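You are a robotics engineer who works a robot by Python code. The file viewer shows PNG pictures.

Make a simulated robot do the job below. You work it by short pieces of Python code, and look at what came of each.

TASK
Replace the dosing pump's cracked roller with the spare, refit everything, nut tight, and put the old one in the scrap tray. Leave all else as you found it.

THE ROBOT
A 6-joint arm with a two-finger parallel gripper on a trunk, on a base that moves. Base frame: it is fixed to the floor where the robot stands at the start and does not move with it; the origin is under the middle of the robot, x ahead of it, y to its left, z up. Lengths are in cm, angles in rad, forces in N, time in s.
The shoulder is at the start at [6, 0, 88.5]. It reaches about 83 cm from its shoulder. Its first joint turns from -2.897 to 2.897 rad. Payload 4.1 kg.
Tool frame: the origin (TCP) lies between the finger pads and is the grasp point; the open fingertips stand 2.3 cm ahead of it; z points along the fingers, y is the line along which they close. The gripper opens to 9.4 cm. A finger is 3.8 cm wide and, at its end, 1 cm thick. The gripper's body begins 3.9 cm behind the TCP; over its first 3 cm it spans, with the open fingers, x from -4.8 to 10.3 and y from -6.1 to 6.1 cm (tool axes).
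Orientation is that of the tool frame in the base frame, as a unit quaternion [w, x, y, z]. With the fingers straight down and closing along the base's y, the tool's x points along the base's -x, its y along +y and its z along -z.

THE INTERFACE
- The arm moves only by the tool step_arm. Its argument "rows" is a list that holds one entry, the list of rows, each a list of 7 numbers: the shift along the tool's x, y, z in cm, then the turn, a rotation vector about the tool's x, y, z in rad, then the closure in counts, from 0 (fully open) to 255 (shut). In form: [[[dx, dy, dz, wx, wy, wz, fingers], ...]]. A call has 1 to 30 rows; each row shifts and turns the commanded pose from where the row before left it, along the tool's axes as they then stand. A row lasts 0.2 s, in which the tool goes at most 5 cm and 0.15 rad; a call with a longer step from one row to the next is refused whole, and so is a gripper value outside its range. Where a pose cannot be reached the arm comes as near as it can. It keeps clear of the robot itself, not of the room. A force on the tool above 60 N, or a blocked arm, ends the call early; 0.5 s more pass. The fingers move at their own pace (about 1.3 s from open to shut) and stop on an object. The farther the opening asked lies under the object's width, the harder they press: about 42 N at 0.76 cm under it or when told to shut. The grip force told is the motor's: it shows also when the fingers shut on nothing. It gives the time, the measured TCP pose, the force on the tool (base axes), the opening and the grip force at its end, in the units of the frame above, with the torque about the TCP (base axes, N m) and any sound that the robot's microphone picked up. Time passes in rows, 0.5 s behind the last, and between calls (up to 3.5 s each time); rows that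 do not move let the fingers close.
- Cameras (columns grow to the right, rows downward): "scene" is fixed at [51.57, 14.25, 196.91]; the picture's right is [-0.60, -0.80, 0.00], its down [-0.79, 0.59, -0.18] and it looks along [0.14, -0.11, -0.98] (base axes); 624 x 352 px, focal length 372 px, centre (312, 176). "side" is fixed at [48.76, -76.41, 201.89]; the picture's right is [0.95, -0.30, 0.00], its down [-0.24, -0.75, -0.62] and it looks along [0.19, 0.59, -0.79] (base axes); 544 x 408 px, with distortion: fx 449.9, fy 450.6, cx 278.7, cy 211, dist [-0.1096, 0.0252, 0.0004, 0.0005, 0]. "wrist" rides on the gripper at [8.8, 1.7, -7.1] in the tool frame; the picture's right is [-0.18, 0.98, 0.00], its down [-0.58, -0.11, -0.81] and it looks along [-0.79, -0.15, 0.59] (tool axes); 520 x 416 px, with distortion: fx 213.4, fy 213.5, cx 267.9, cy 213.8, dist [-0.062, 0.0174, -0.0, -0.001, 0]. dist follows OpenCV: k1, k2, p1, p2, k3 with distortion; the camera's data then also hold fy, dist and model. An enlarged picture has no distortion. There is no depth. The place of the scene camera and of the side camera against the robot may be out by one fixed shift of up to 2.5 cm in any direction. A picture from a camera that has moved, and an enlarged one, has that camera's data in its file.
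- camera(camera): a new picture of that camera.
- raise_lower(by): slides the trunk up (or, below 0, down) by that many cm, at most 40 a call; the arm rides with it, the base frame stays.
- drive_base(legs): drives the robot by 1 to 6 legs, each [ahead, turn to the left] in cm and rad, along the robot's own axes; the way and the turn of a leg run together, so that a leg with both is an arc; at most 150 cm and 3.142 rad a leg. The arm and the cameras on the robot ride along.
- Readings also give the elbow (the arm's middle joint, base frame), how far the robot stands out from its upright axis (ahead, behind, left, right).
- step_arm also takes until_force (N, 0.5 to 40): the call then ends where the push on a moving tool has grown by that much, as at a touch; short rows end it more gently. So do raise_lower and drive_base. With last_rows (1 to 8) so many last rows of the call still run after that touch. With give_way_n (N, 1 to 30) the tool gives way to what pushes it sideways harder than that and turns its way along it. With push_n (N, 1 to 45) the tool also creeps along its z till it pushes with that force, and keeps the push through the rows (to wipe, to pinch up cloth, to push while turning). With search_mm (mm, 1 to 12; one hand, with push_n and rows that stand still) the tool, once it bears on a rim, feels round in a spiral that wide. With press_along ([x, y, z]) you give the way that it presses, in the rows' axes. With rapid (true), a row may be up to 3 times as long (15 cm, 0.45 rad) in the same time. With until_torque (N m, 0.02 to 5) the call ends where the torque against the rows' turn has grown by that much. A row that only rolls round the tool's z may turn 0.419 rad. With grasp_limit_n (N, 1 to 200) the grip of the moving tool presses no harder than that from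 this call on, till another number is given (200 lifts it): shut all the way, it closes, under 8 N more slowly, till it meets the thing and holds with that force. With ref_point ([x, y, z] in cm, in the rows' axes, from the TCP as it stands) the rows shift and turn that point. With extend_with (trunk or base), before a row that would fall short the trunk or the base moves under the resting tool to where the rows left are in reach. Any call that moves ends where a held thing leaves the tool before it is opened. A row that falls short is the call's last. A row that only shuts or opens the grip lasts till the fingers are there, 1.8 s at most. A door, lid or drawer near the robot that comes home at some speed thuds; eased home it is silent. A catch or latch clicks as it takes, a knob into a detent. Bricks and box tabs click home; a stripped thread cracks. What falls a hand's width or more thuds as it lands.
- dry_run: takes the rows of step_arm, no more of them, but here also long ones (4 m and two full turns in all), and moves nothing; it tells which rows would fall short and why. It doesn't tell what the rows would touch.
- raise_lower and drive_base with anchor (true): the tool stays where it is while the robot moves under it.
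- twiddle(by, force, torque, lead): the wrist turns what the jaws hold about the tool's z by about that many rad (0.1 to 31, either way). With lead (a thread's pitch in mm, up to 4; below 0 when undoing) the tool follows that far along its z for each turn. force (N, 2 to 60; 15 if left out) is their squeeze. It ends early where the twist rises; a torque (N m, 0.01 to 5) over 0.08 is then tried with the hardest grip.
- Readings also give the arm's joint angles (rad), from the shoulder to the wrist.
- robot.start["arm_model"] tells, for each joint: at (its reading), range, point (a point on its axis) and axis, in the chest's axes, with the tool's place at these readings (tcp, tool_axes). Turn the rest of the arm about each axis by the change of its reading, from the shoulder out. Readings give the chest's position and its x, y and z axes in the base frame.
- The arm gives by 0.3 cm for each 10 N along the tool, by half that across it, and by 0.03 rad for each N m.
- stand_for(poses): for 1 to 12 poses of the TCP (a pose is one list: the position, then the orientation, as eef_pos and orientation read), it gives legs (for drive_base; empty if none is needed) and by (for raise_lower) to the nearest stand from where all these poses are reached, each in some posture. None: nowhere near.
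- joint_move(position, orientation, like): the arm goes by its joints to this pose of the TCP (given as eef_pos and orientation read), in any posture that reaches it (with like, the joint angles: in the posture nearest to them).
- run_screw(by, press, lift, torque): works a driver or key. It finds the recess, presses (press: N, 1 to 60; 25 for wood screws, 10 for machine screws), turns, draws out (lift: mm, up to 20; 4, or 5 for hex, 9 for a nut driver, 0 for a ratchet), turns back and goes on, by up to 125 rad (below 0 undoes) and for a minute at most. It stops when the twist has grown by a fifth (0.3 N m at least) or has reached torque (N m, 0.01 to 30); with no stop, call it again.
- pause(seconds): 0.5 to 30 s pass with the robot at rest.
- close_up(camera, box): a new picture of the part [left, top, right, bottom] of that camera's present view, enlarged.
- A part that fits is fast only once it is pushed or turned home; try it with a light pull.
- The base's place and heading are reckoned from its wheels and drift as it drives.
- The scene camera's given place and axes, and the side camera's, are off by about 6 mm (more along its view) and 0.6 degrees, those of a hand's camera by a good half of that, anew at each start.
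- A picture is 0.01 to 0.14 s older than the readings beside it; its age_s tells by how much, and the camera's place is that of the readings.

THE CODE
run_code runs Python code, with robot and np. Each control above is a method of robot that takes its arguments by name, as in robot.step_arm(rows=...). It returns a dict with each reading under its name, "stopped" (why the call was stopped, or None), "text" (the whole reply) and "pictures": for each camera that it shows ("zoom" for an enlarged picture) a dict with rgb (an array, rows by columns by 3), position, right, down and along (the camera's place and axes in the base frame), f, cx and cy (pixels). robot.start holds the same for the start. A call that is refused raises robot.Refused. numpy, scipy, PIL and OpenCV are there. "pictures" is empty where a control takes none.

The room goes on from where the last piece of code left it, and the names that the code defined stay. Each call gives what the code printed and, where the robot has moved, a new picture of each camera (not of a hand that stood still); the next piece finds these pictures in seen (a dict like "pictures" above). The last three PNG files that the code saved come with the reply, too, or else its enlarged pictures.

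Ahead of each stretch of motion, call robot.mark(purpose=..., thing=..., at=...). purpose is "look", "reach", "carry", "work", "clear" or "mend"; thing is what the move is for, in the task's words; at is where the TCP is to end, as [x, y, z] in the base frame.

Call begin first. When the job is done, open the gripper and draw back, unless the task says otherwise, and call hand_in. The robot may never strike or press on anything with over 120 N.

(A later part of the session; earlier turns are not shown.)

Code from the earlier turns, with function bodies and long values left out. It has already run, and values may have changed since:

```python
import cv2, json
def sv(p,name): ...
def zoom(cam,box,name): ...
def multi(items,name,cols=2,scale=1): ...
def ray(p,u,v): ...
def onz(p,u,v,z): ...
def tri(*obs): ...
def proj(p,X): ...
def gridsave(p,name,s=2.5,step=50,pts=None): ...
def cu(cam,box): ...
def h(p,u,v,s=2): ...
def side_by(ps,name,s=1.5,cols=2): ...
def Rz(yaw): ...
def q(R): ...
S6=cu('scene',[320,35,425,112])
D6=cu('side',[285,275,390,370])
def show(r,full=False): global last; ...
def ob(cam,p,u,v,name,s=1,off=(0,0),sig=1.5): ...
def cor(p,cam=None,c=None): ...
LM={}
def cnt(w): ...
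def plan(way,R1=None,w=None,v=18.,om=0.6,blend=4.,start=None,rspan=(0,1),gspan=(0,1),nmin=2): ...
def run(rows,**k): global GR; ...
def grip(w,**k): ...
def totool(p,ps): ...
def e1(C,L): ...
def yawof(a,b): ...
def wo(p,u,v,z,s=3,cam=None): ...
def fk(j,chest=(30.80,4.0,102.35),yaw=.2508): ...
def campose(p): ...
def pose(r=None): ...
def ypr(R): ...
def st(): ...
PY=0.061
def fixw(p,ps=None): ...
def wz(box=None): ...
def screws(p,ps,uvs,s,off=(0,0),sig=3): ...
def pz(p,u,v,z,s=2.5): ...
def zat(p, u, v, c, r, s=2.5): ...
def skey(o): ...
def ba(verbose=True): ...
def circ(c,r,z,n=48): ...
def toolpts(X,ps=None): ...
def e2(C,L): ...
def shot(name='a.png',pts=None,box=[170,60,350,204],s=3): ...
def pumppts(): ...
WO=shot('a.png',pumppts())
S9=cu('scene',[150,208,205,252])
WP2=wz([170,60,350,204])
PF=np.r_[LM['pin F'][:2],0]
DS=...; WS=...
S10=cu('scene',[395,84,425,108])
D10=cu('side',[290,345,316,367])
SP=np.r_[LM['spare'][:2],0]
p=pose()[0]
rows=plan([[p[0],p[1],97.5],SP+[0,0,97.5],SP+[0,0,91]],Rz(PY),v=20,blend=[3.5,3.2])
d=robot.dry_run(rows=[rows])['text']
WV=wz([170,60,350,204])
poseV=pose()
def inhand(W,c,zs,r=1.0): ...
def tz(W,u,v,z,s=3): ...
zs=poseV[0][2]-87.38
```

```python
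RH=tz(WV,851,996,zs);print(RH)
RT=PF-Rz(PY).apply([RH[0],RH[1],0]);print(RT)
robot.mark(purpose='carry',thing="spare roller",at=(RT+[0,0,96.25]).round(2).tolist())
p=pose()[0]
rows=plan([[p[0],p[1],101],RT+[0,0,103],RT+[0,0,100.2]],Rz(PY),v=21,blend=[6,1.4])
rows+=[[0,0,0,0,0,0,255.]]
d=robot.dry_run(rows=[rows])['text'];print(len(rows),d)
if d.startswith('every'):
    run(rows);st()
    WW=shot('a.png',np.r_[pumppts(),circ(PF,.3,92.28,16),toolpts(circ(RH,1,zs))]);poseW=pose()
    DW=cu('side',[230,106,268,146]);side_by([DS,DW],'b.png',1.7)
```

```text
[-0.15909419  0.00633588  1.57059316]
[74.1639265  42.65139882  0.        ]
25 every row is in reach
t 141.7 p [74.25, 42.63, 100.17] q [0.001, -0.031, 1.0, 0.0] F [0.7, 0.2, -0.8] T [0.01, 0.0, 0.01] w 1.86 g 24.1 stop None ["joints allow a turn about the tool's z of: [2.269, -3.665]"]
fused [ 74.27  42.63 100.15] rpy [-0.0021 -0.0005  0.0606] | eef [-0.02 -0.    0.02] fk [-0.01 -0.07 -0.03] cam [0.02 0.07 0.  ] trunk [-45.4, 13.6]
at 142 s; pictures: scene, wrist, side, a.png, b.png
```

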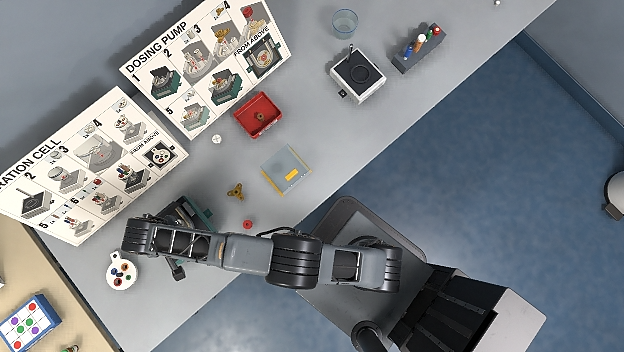

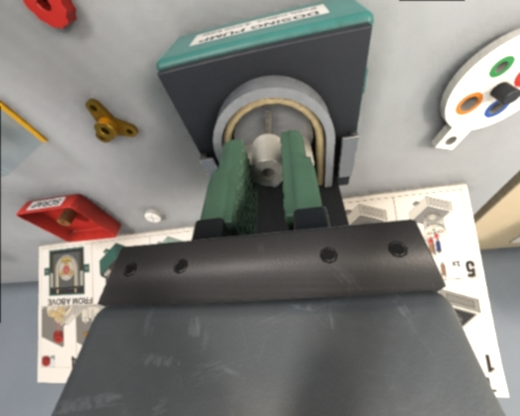

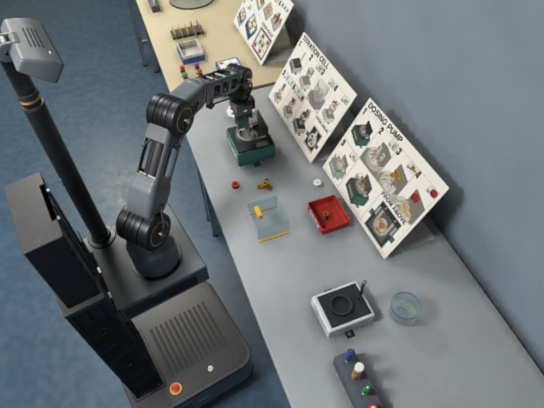

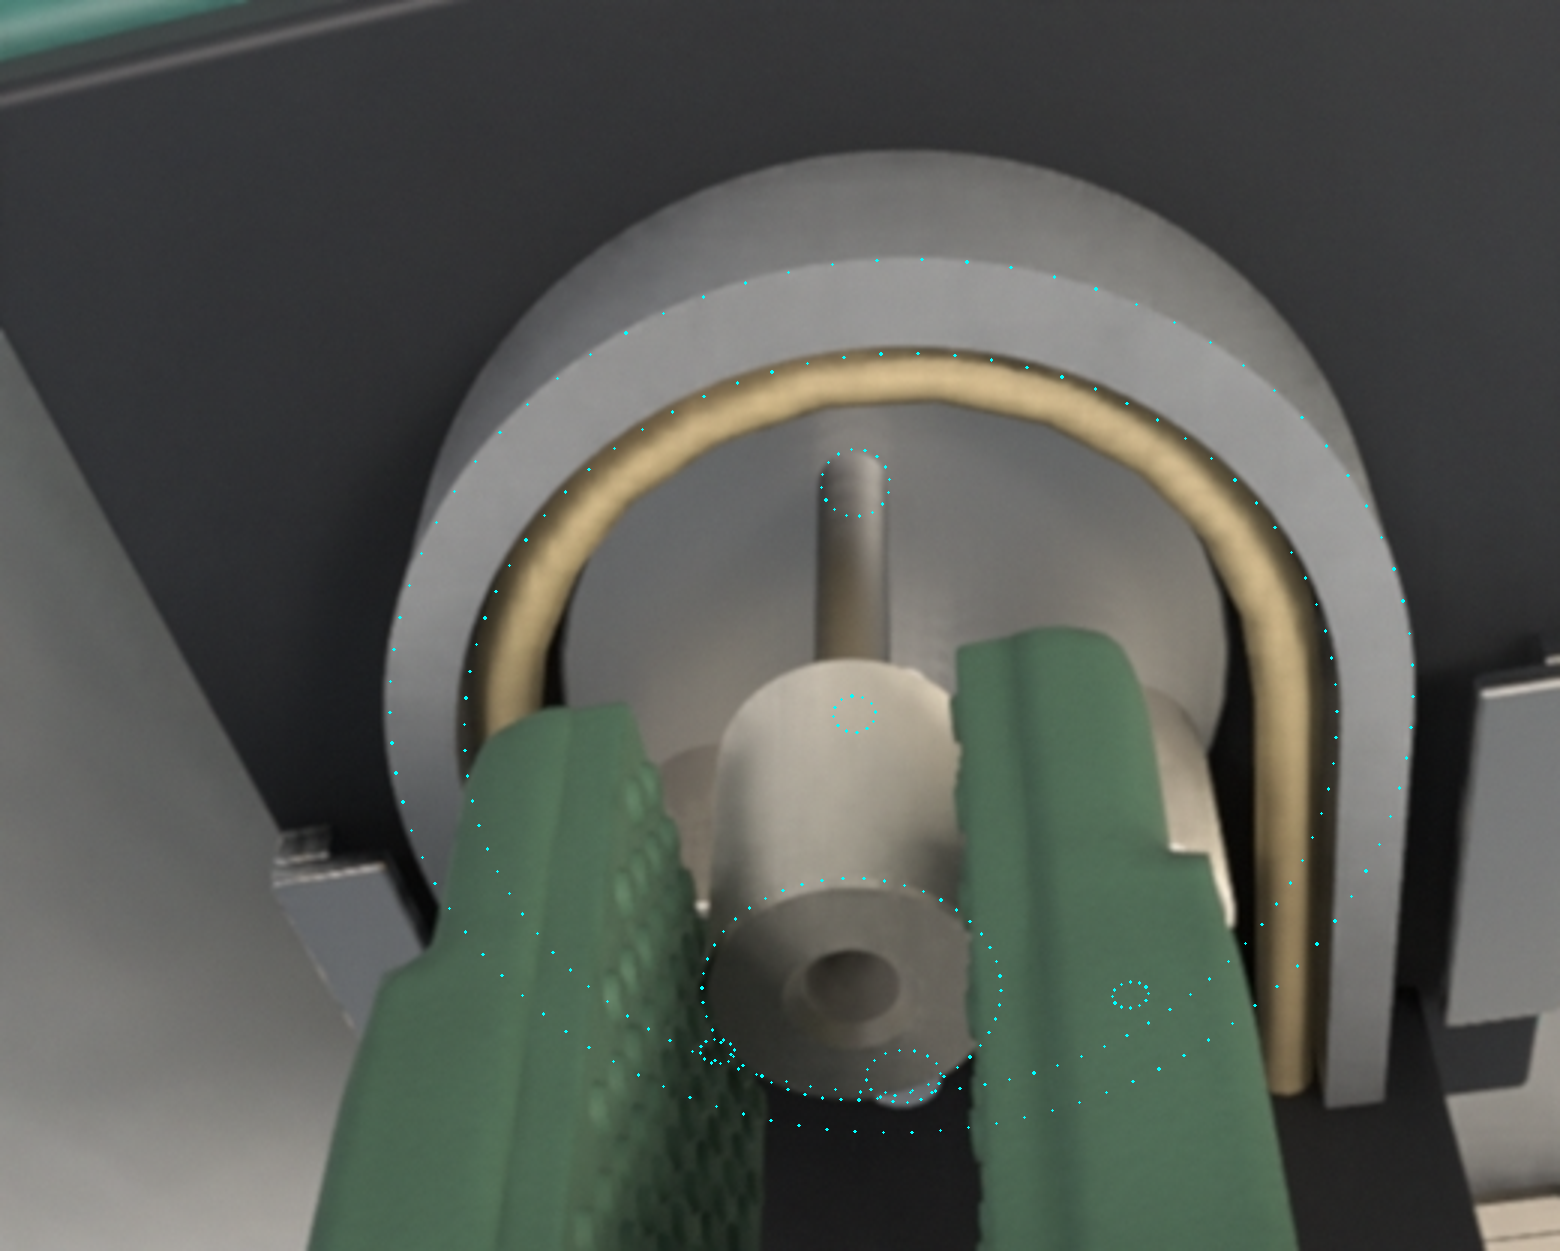

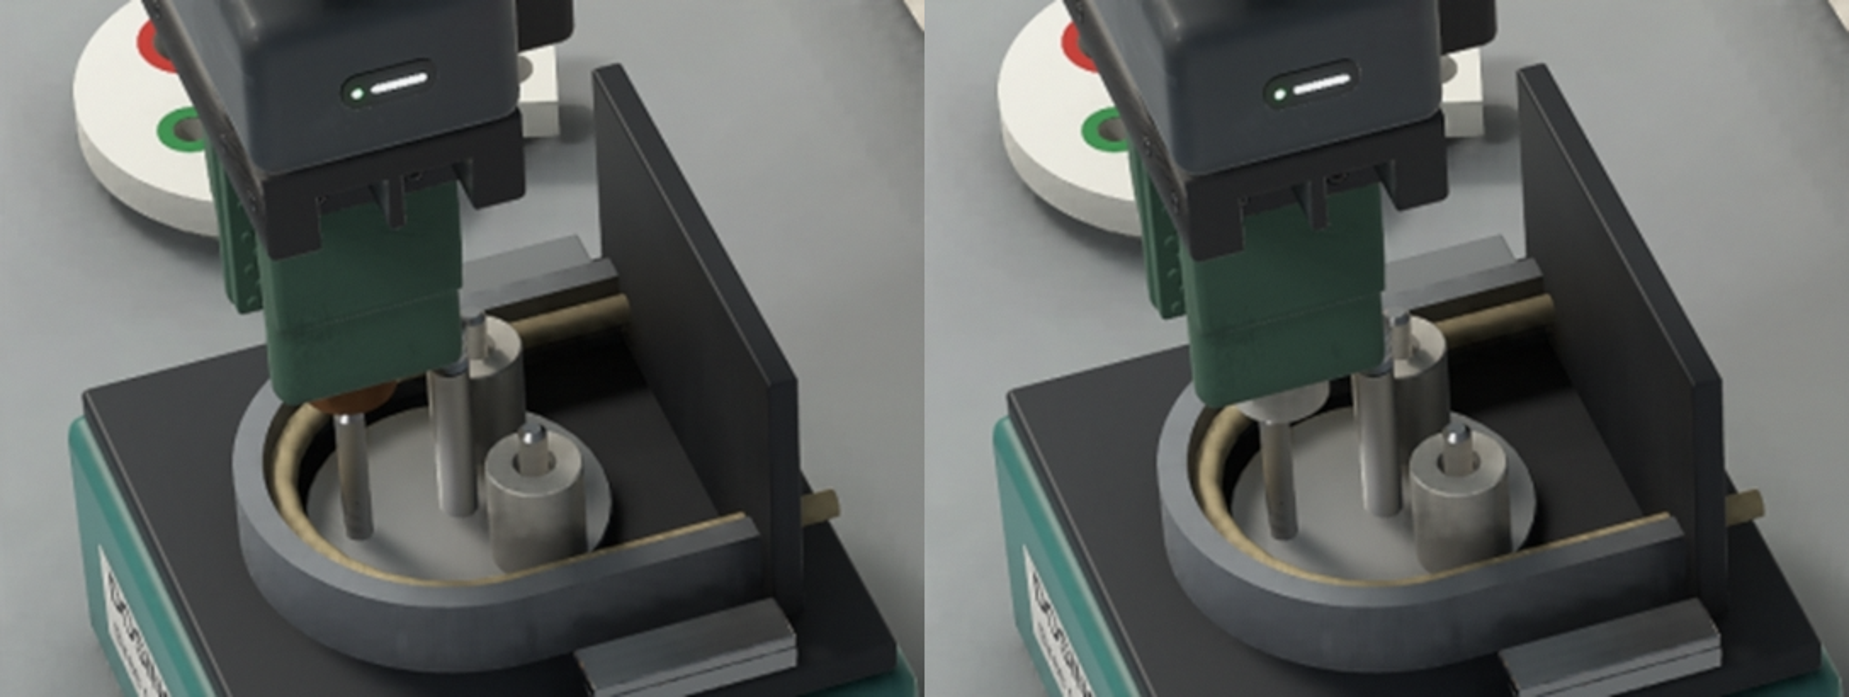

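```python
p=pose()[0]
run(plan([p+[-.07,.02,-.45],p+[-.07,.02,-4.3]],v=2.2,blend=.1),until_force=5);st()
WX=shot('a.png',np.r_[pumppts(),circ(PF,1,94.68)]);poseX=pose()
DX=cu('side',[230,106,268,146]);gridsave(DX,'b.png',1.7)
```

```text
t 143.1 p [74.24, 42.62, 99.43] q [0.001, -0.031, 1.0, 0.0] F [-0.9, -0.1, 0.4] T [0.0, 0.0, 0.0] w 1.86 g 24.6 stop stopped in row 5: the force on the tool changed by as much as was asked; the commanded pose now lies on the row's line, as far along as the tool got ["joints allow a turn about the tool's z of: [2.269, -3.665]", "stopped in row 5: the force on the tool changed by as much as was asked; the commanded pose now lies on the row's line, as far along as the tool got"]
fused [74.15 42.6  99.44] rpy [-0.0022 -0.0009  0.0609] | eef [ 0.09  0.02 -0.01] fk [-0.    0.01  0.06] cam [-0.08 -0.04 -0.05] trunk [-45.4, 13.6]
at 143 s; pictures: scene, wrist, side, a.png, b.png
```

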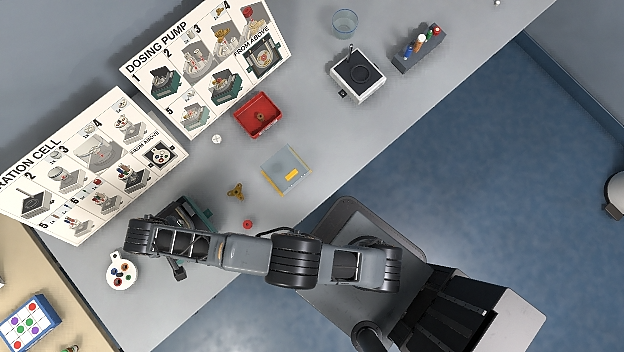

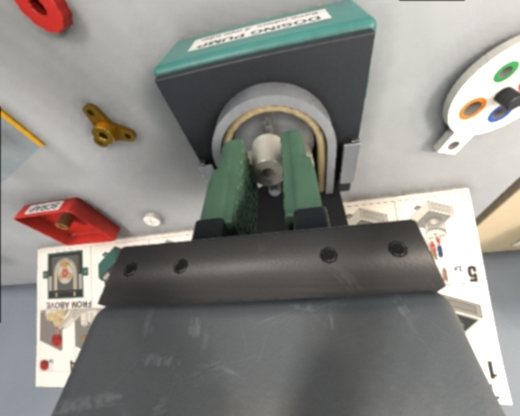

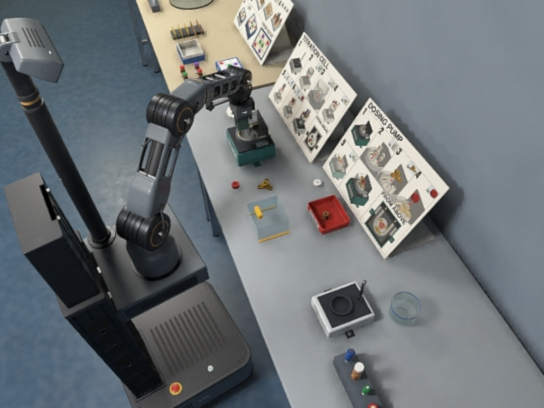

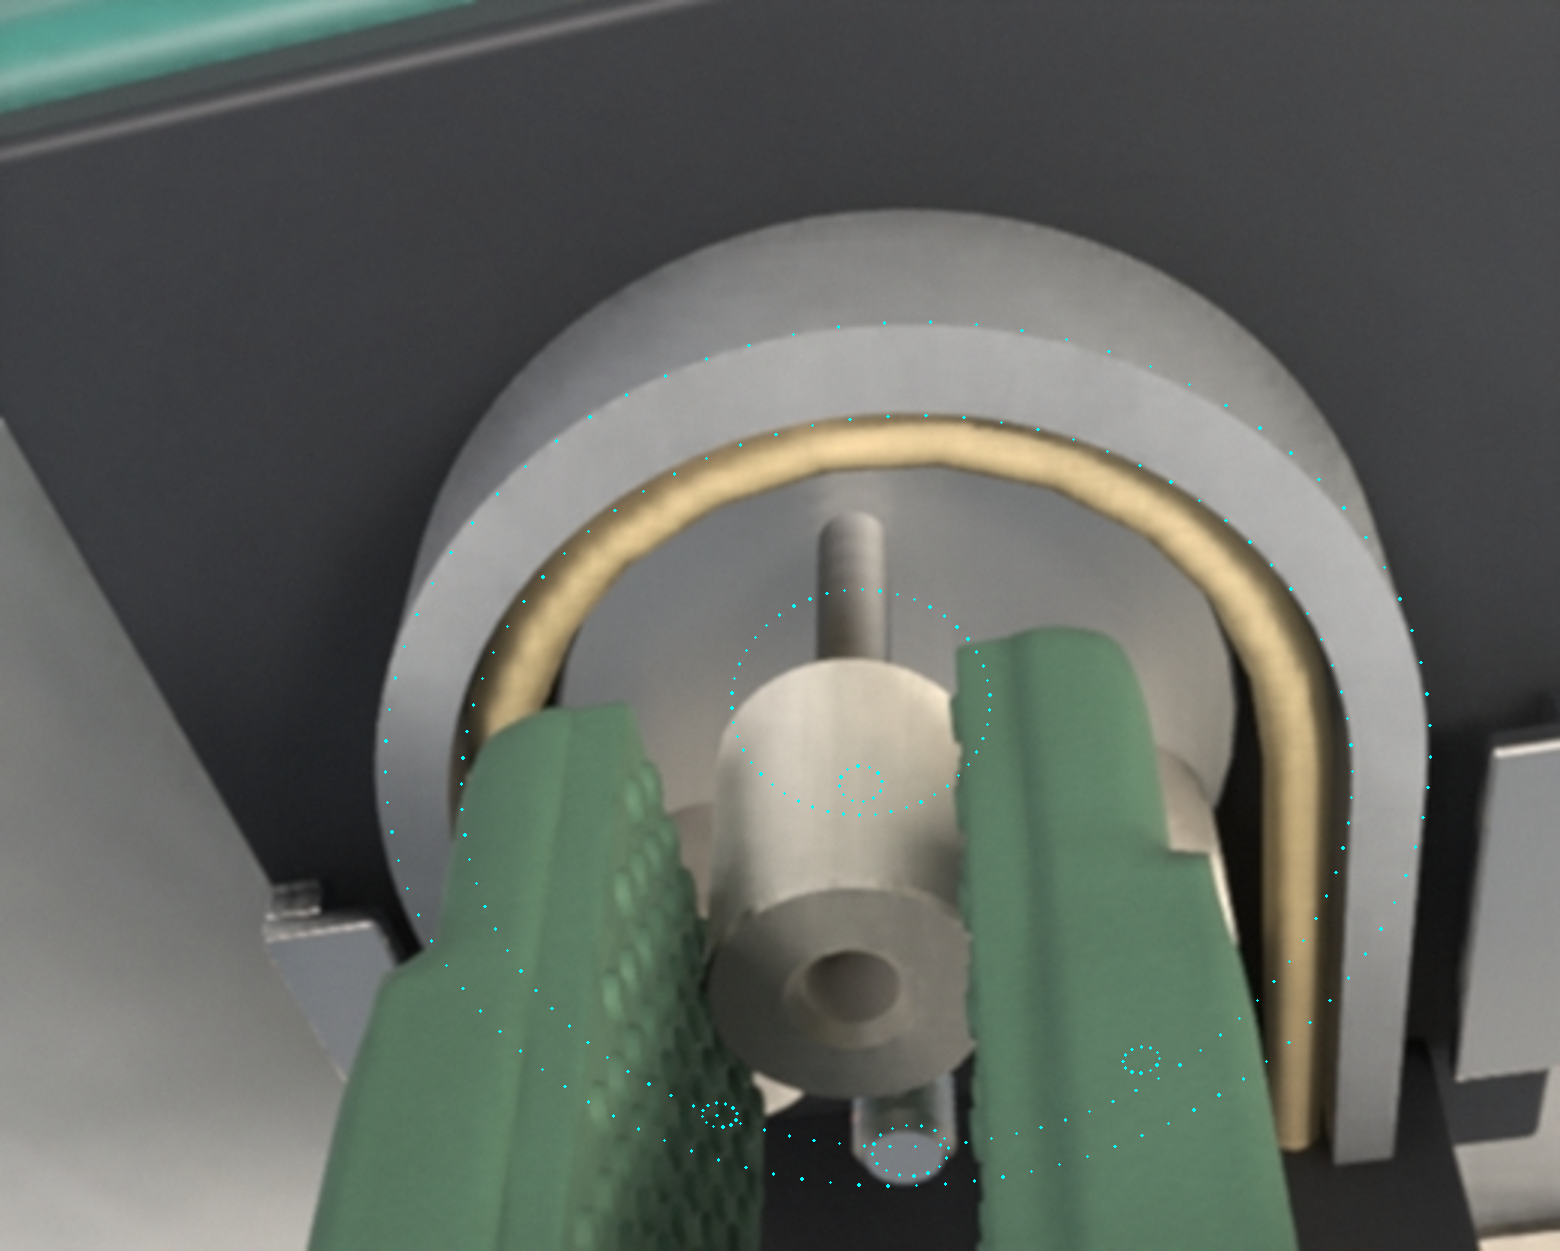

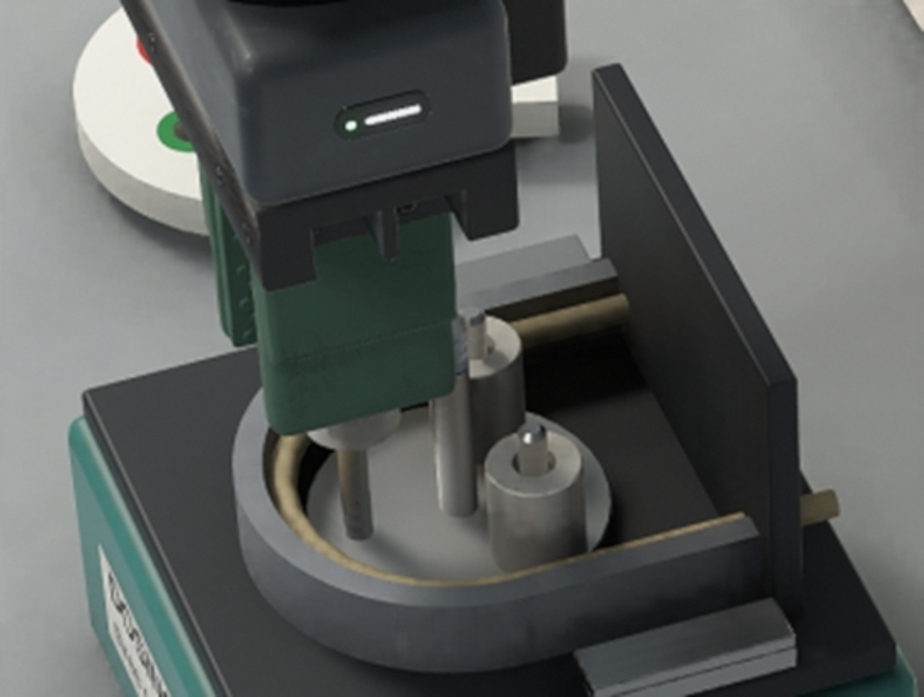

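```python
DX2=cu('side',[236,126,250,138]);gridsave(DX2,'a.png',2.5,pts=proj(cor(DX2,'side'),np.r_[circ(PF,.97,95.47),circ(PF,.3,92.28,16)]))
WX2=wz([230,105,305,190]);gridsave(WX2,'b.png',3,pts=proj(cor(WX2),np.r_[circ(PF,.97,95.47),circ(PF,.97,97.87),circ(PF,.3,92.28,16)]))
```

```text
at 143 s; pictures: a.png, b.png
```

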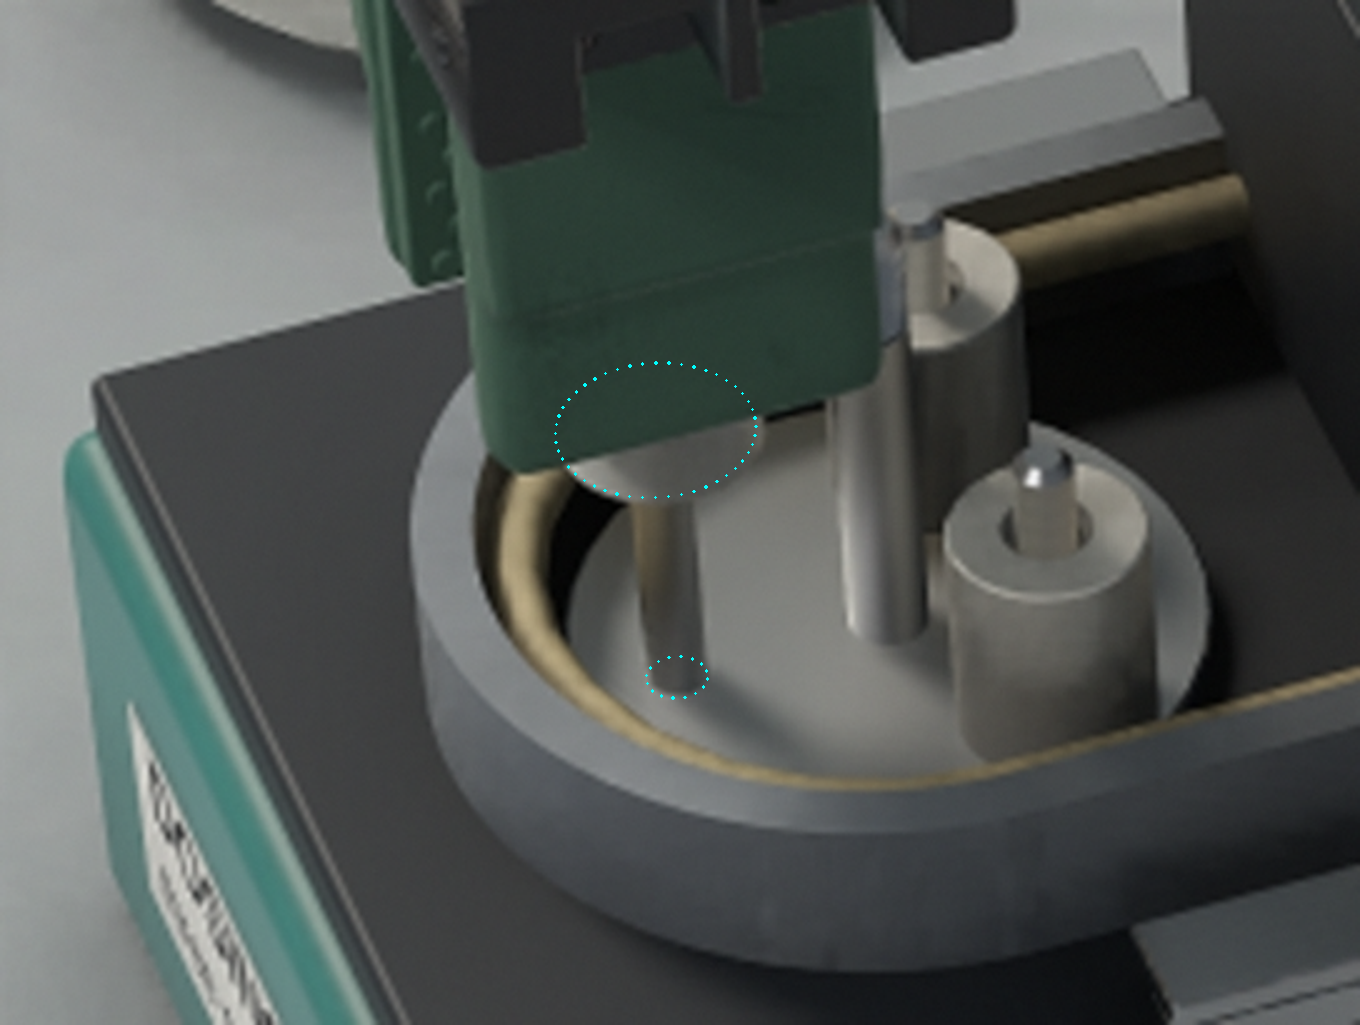

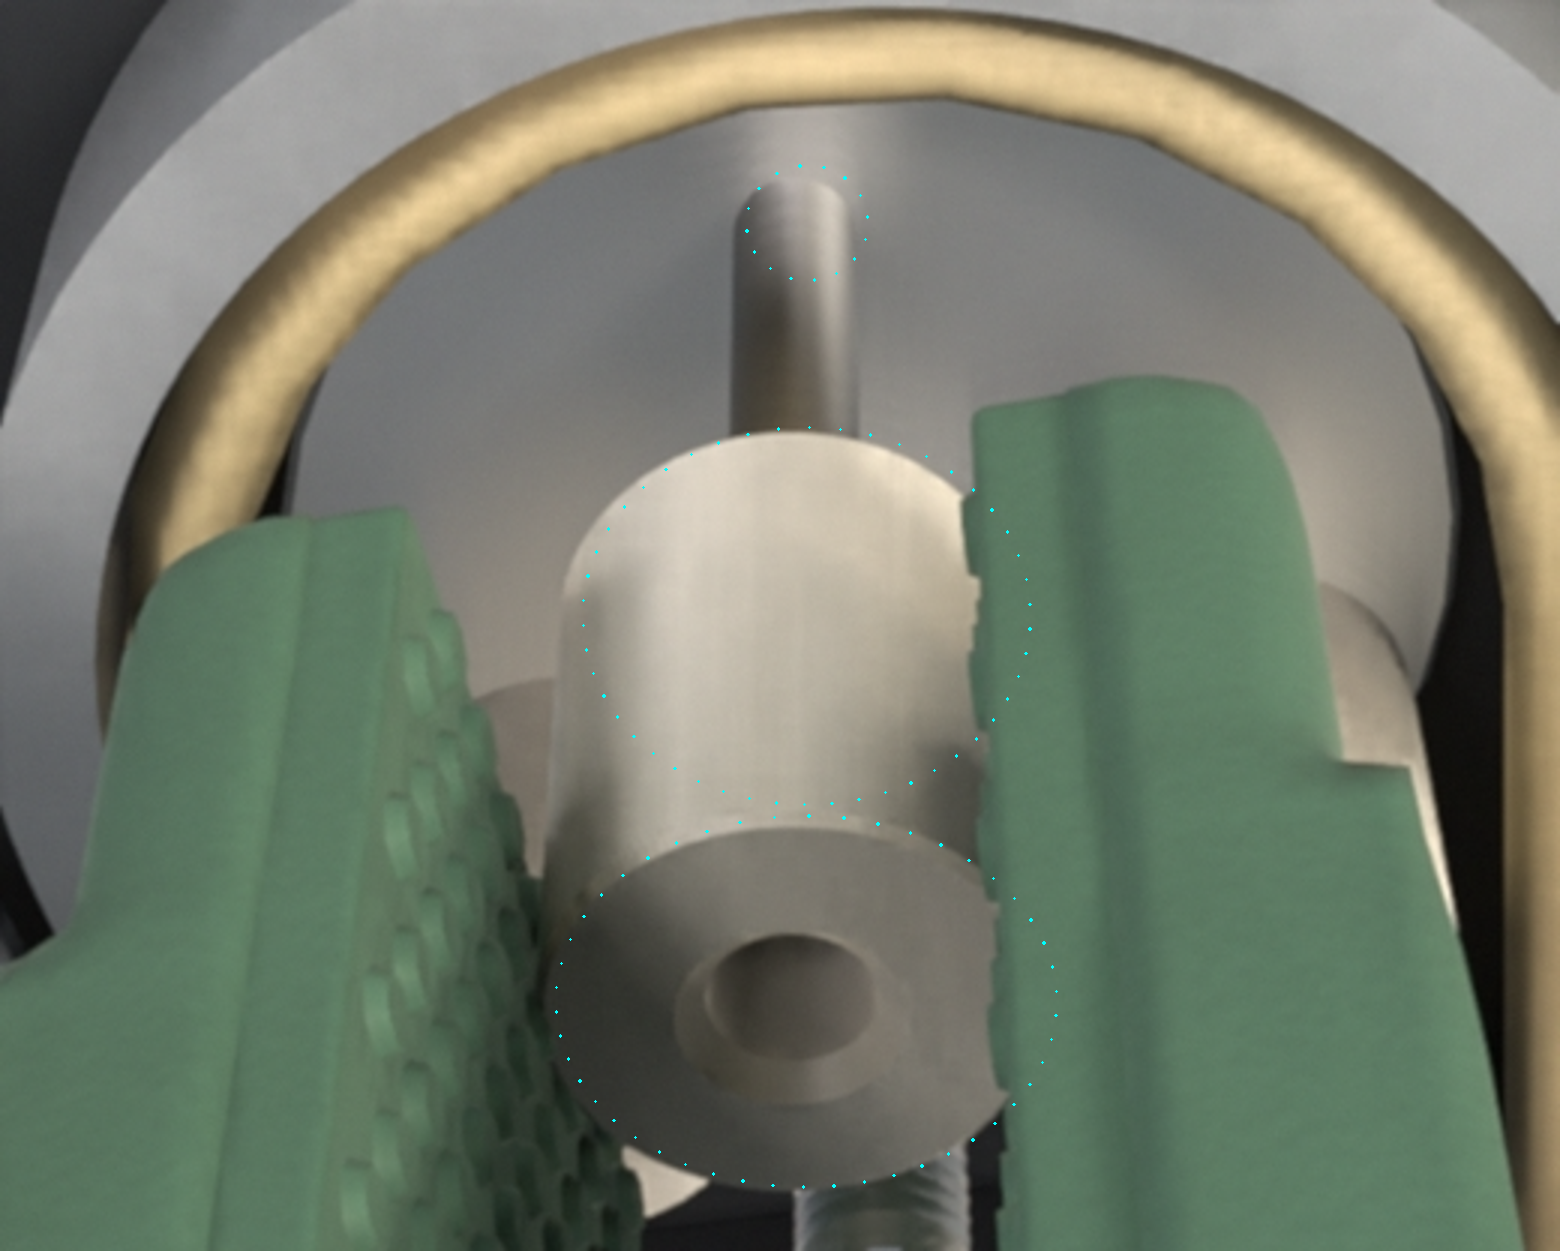

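```python
robot.mark(purpose='work',thing="spare roller",at=(RT+[0,0,96.25]).round(2).tolist())
p=pose()[0]
rows=[[0.01,0,.08,0,0,0,255.],[0.01,0,.1,0,0,0,255.],[0,0,.12,0,0,0,255.],[0,0,.15,0,0,0,255.],[0,0,.2,0,0,0,255.]]+[[0,0,.32,0,0,0,255.]]*7+[[0,0,.2,0,0,0,255.]]*2+[[0,0,.12,0,0,0,255.]]*3
run(rows,until_force=10);st()
WX=shot('a.png',np.r_[pumppts(),circ(PF,1,94.68)]);poseX=pose()
DX=cu('side',[230,106,268,146]);gridsave(DX,'b.png',1.7)
```

```text
t 147.2 p [74.23, 42.63, 96.26] q [0.0, -0.03, 1.0, -0.001] F [-0.2, 1.5, 0.5] T [0.03, 0.01, 0.01] w 1.86 g 24.4 stop stopped in row 17: the force on the tool changed by as much as was asked; the commanded pose now lies on the row's line, as far along as the tool got ["joints allow a turn about the tool's z of: [2.269, -3.665]", "stopped in row 17: the force on the tool changed by as much as was asked; the commanded pose now lies on the row's line, as far along as the tool got"]
fused [74.19 42.65 96.28] rpy [-0.0013  0.0002  0.0602] | eef [ 0.04 -0.02 -0.02] fk [-0.04 -0.05  0.07] cam [-0.    0.07 -0.05] trunk [-45.4, 13.6]
at 147 s; pictures: scene, wrist, side, a.png, b.png
```

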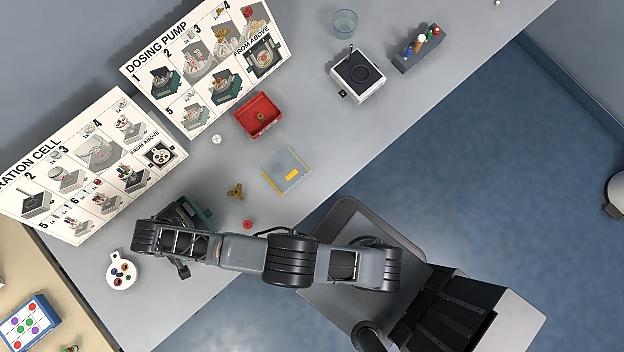

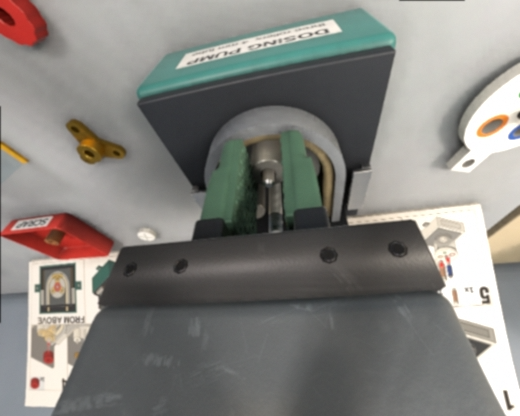

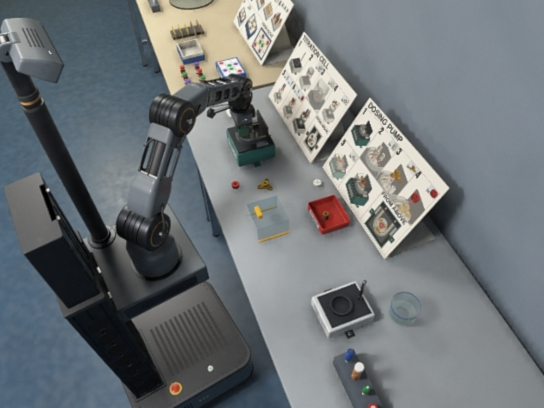

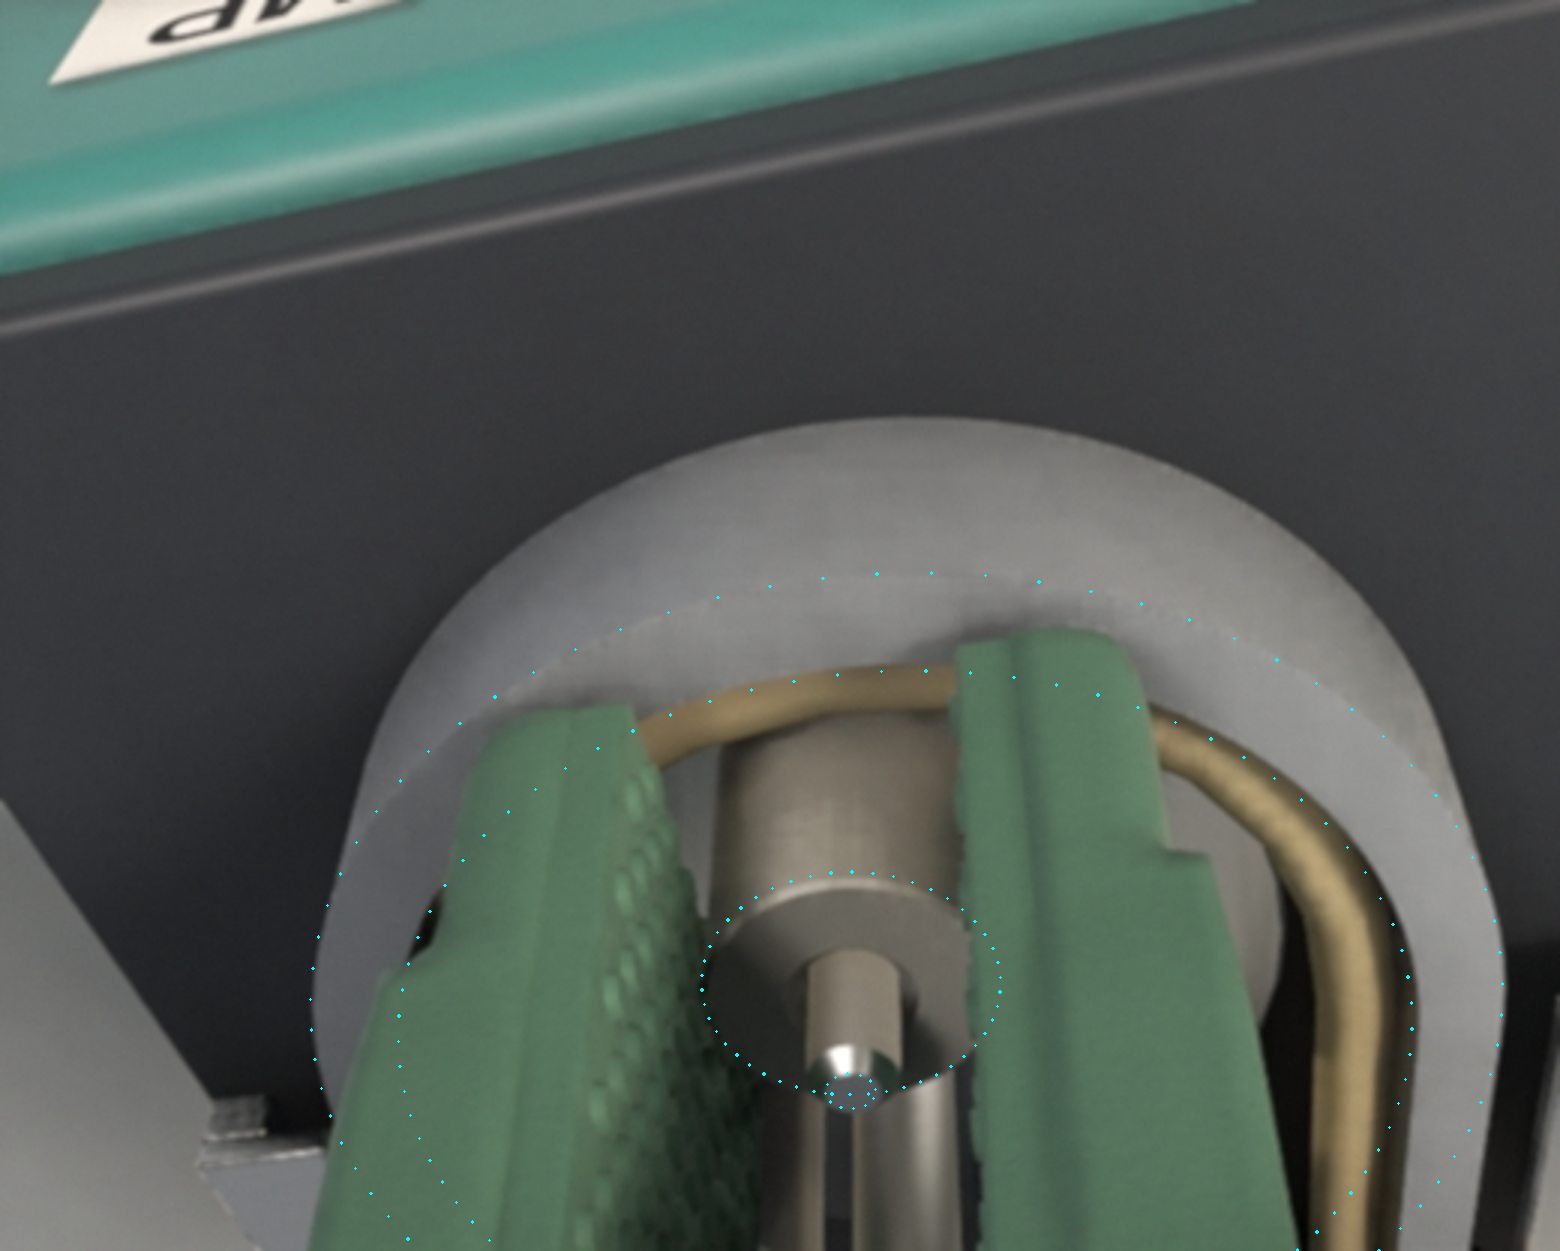

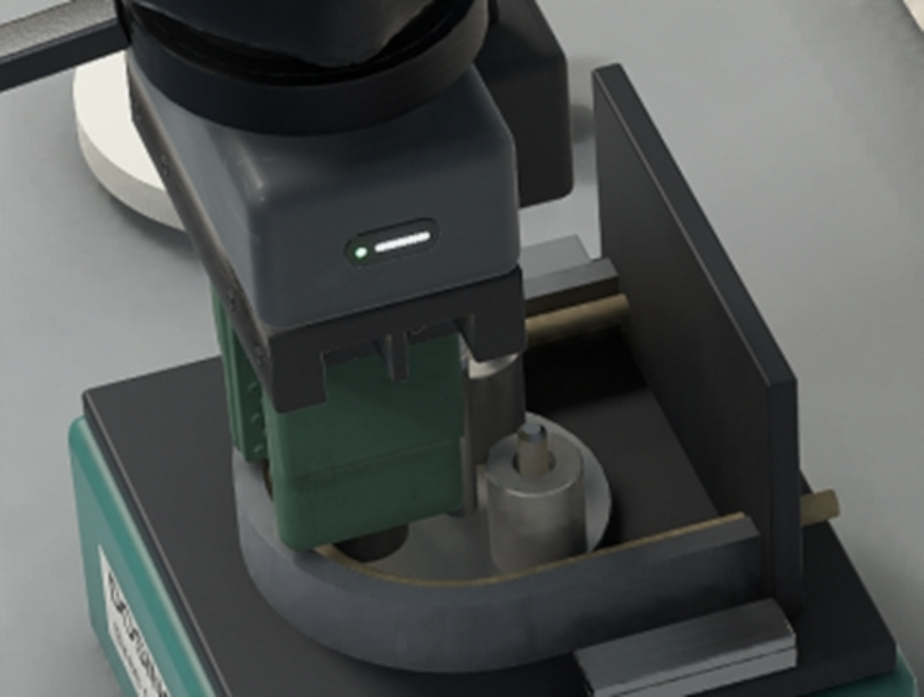

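```python
hubP=wo(WP2,1239-816,485,86.58,1.5);holeP=wo(WP2,1204-816,295,85.58,1.5);d=hubP-holeP
print(hubP,holeP,np.hypot(*d[:2]),np.arctan2(d[1],d[0]))
hubT,holeT=tz(WO,849,973,1.67),tz(WO,779,588,2.67);print('ref in hand',hubT,holeT)
PL=np.r_[hubP[:2],0]
robot.mark(purpose='clear',thing="spare roller",at=pose()[0].round(2).tolist())
grip(3.1)
robot.mark(purpose='reach',thing="rotor plate",at=(PL+[0,0,88.28]).round(2).tolist())
p=pose()[0]
run(plan([[p[0],p[1],102],PL+[0,0,101],PL+[0,0,89.8]],Rz(PY),v=15,blend=[2.4,5]));st()
def platepts(c,yaw,z0): return np.r_[circ(c,1.08,z0+1.62),circ(c,.48,z0+1.62,20),circ(c-2.2*np.array([np.cos(yaw),np.sin(yaw),0]),.36,z0+.62,20)]
WY=shot('a.png',platepts(PL,PY,84.96));poseY=pose()
side_by([cu('scene',[150,208,205,252]),S9],'b.png',1.5)
```

```text
[76.88416488 24.04324187 86.58      ] [74.72259947 23.88944538 85.58      ] 2.167029851338379 0.07103081138680843
ref in hand [-0.04368939  0.01417356  1.67      ] [ 2.16750616 -0.00220515  2.67      ]
t 147.9 p [74.31, 42.55, 96.44] q [0.0, -0.03, 1.0, -0.001] F [0.1, -0.4, 0.5] T [-0.01, -0.04, 0.0] w 3.05 g 0.1 stop None ['mean force: [-0.48, 0.45, 0.58]', "joints allow a turn about the tool's z of: [2.269, -3.665]"]
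t 150.9 p [76.81, 24.14, 89.79] q [0.0, -0.031, 1.0, 0.0] F [-0.1, -0.5, 0.0] T [0.01, 0.02, -0.02] w 3.05 g 0.1 stop None ["joints allow a turn about the tool's z of: [2.618, -3.316]"]
fused [76.78 24.11 89.75] rpy [-0.0018 -0.0015  0.06  ] | eef [0.03 0.03 0.04] fk [-0.02 -0.06  0.06] cam [-0.01  0.03 -0.1 ] trunk [-45.4, 13.6]
at 151 s; pictures: scene, wrist, side, a.png, b.png
```

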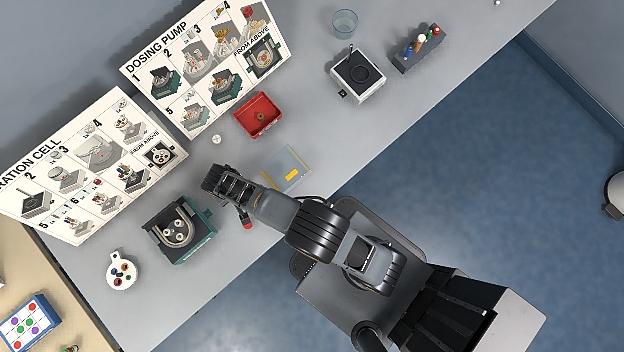

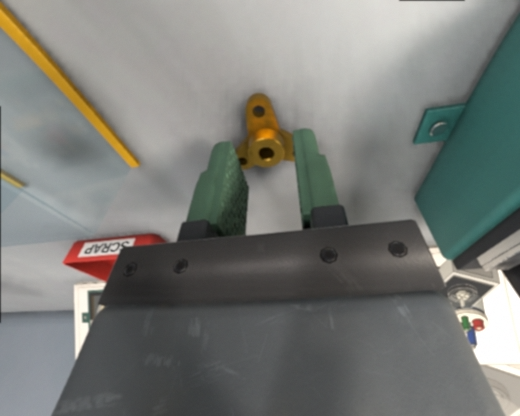

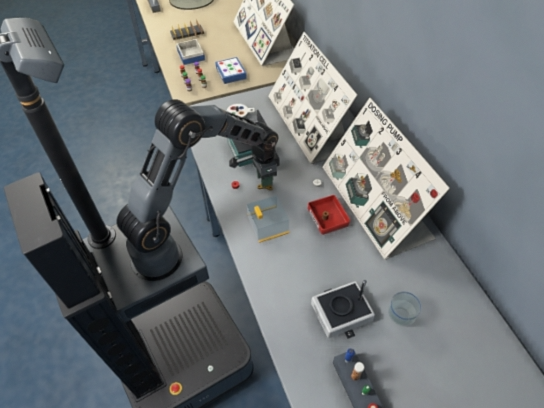

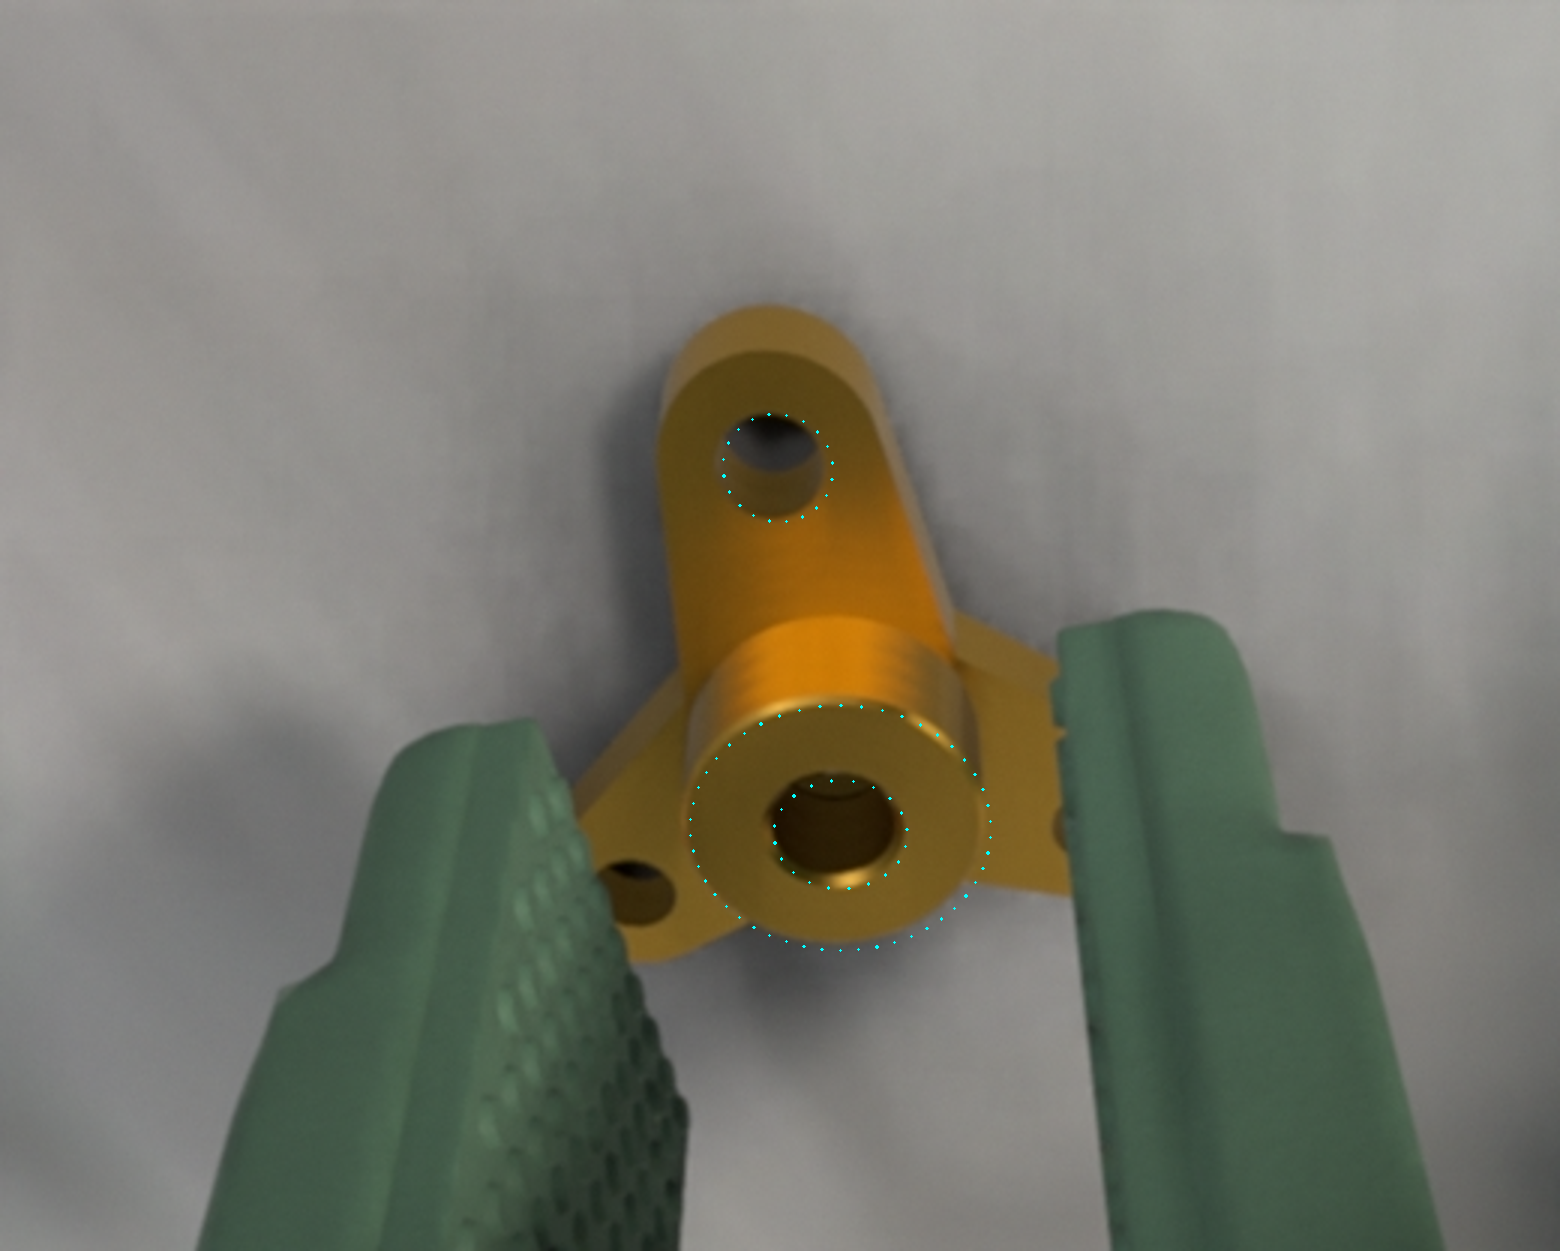

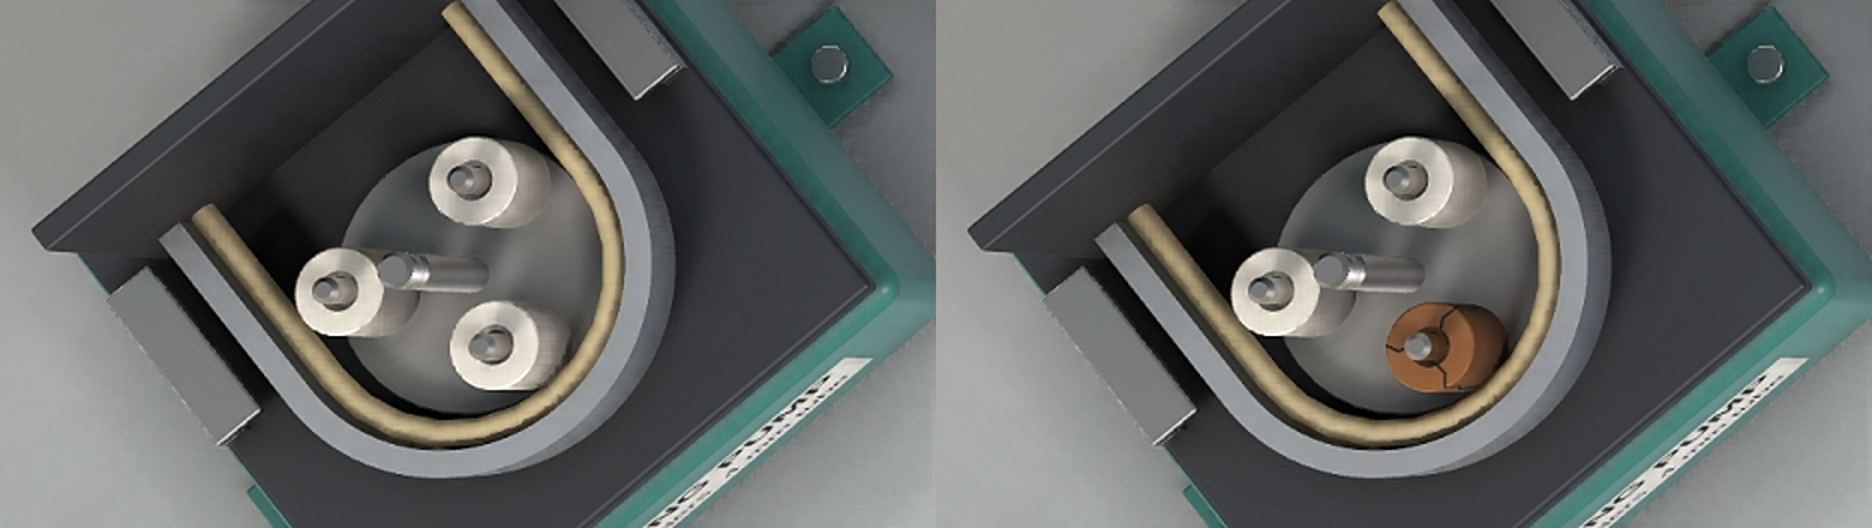

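```python
run(plan([[76.84,24.01,88.3]],v=5));st()
grip(0,grasp_limit_n=25);st()
WZ1=wz([170,60,350,204]);poseZ=pose();zh=poseZ[0][2]-86.58
gridsave(WZ1,'a.png',3,pts=proj(cor(WZ1),toolpts(np.r_[circ(hubT,1.08,1.67),circ(hubT,.48,1.67,20),circ(holeT,.36,2.67,20)])));print(zh)
def shift(A,B,box):
    x0,y0,x1,y1=box
    def g(I):
        I=cv2.GaussianBlur(I['rgb'].astype(np.float32),(0,0),1.2);L=np.log(I+10)
        return np.sqrt(cv2.Sobel(L,cv2.CV_32F,1,0)**2+cv2.Sobel(L,cv2.CV_32F,0,1)**2).sum(2)
    a,b=g(A),g(B);m=20;X0,Y0=max(0,x0-m),max(0,y0-m)
    r=cv2.matchTemplate(b[Y0:y1+m,X0:x1+m],a[y0:y1,x0:x1],cv2.TM_CCOEFF_NORMED);j,i=np.unravel_index(r.argmax(),r.shape)
    def sub(l,c,r_): return .5*(l-r_)/(l-2*c+r_)
    dx=sub(*r[j,i-1:i+2]) if 0<i<r.shape[1]-1 else 0;dy=sub(*r[j-1:j+2,i]) if 0<j<r.shape[0]-1 else 0
    return np.array([X0+i+dx-x0,Y0+j+dy-y0]).round(2),round(float(r.max()),2)
print('hole',shift(WO,WZ1,(236,172,284,220)),'hub',shift(WO,WZ1,(240,275,322,366)))
```

```text
t 151.9 p [76.95, 24.13, 88.32] q [0.0, -0.031, 1.0, 0.0] F [-0.3, 0.4, 0.6] T [-0.03, 0.0, -0.02] w 3.05 g 0.1 stop None ["joints allow a turn about the tool's z of: [2.618, -3.316]"]
fused [76.9  24.03 88.35] rpy [-0.0023 -0.001   0.06  ] | eef [ 0.05  0.1  -0.03] fk [-0.03 -0.08  0.09] cam [-0.02 -0.01 -0.06] trunk [-45.4, 13.6]
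t 152.9 p [76.95, 24.13, 88.32] q [0.0, -0.031, 1.0, 0.0] F [0.4, 0.0, 1.1] T [0.0, 0.0, -0.02] w 2.13 g 23.5 stop None ['mean force: [0.07, -0.09, -0.05]', "joints allow a turn about the tool's z of: [2.618, -3.316]"]
fused [76.91 24.04 88.33] rpy [-0.002  -0.0011  0.06  ] | eef [ 0.04  0.09 -0.01] fk [-0.02 -0.08  0.06] cam [-0.02 -0.01 -0.05] trunk [-45.4, 13.6]
1.7512920414730786
hole (array([ 0.03, -2.86]), 0.72) hub (array([-0.01, -4.98]), 0.81)
at 153 s; pictures: scene, wrist, side, a.png
```

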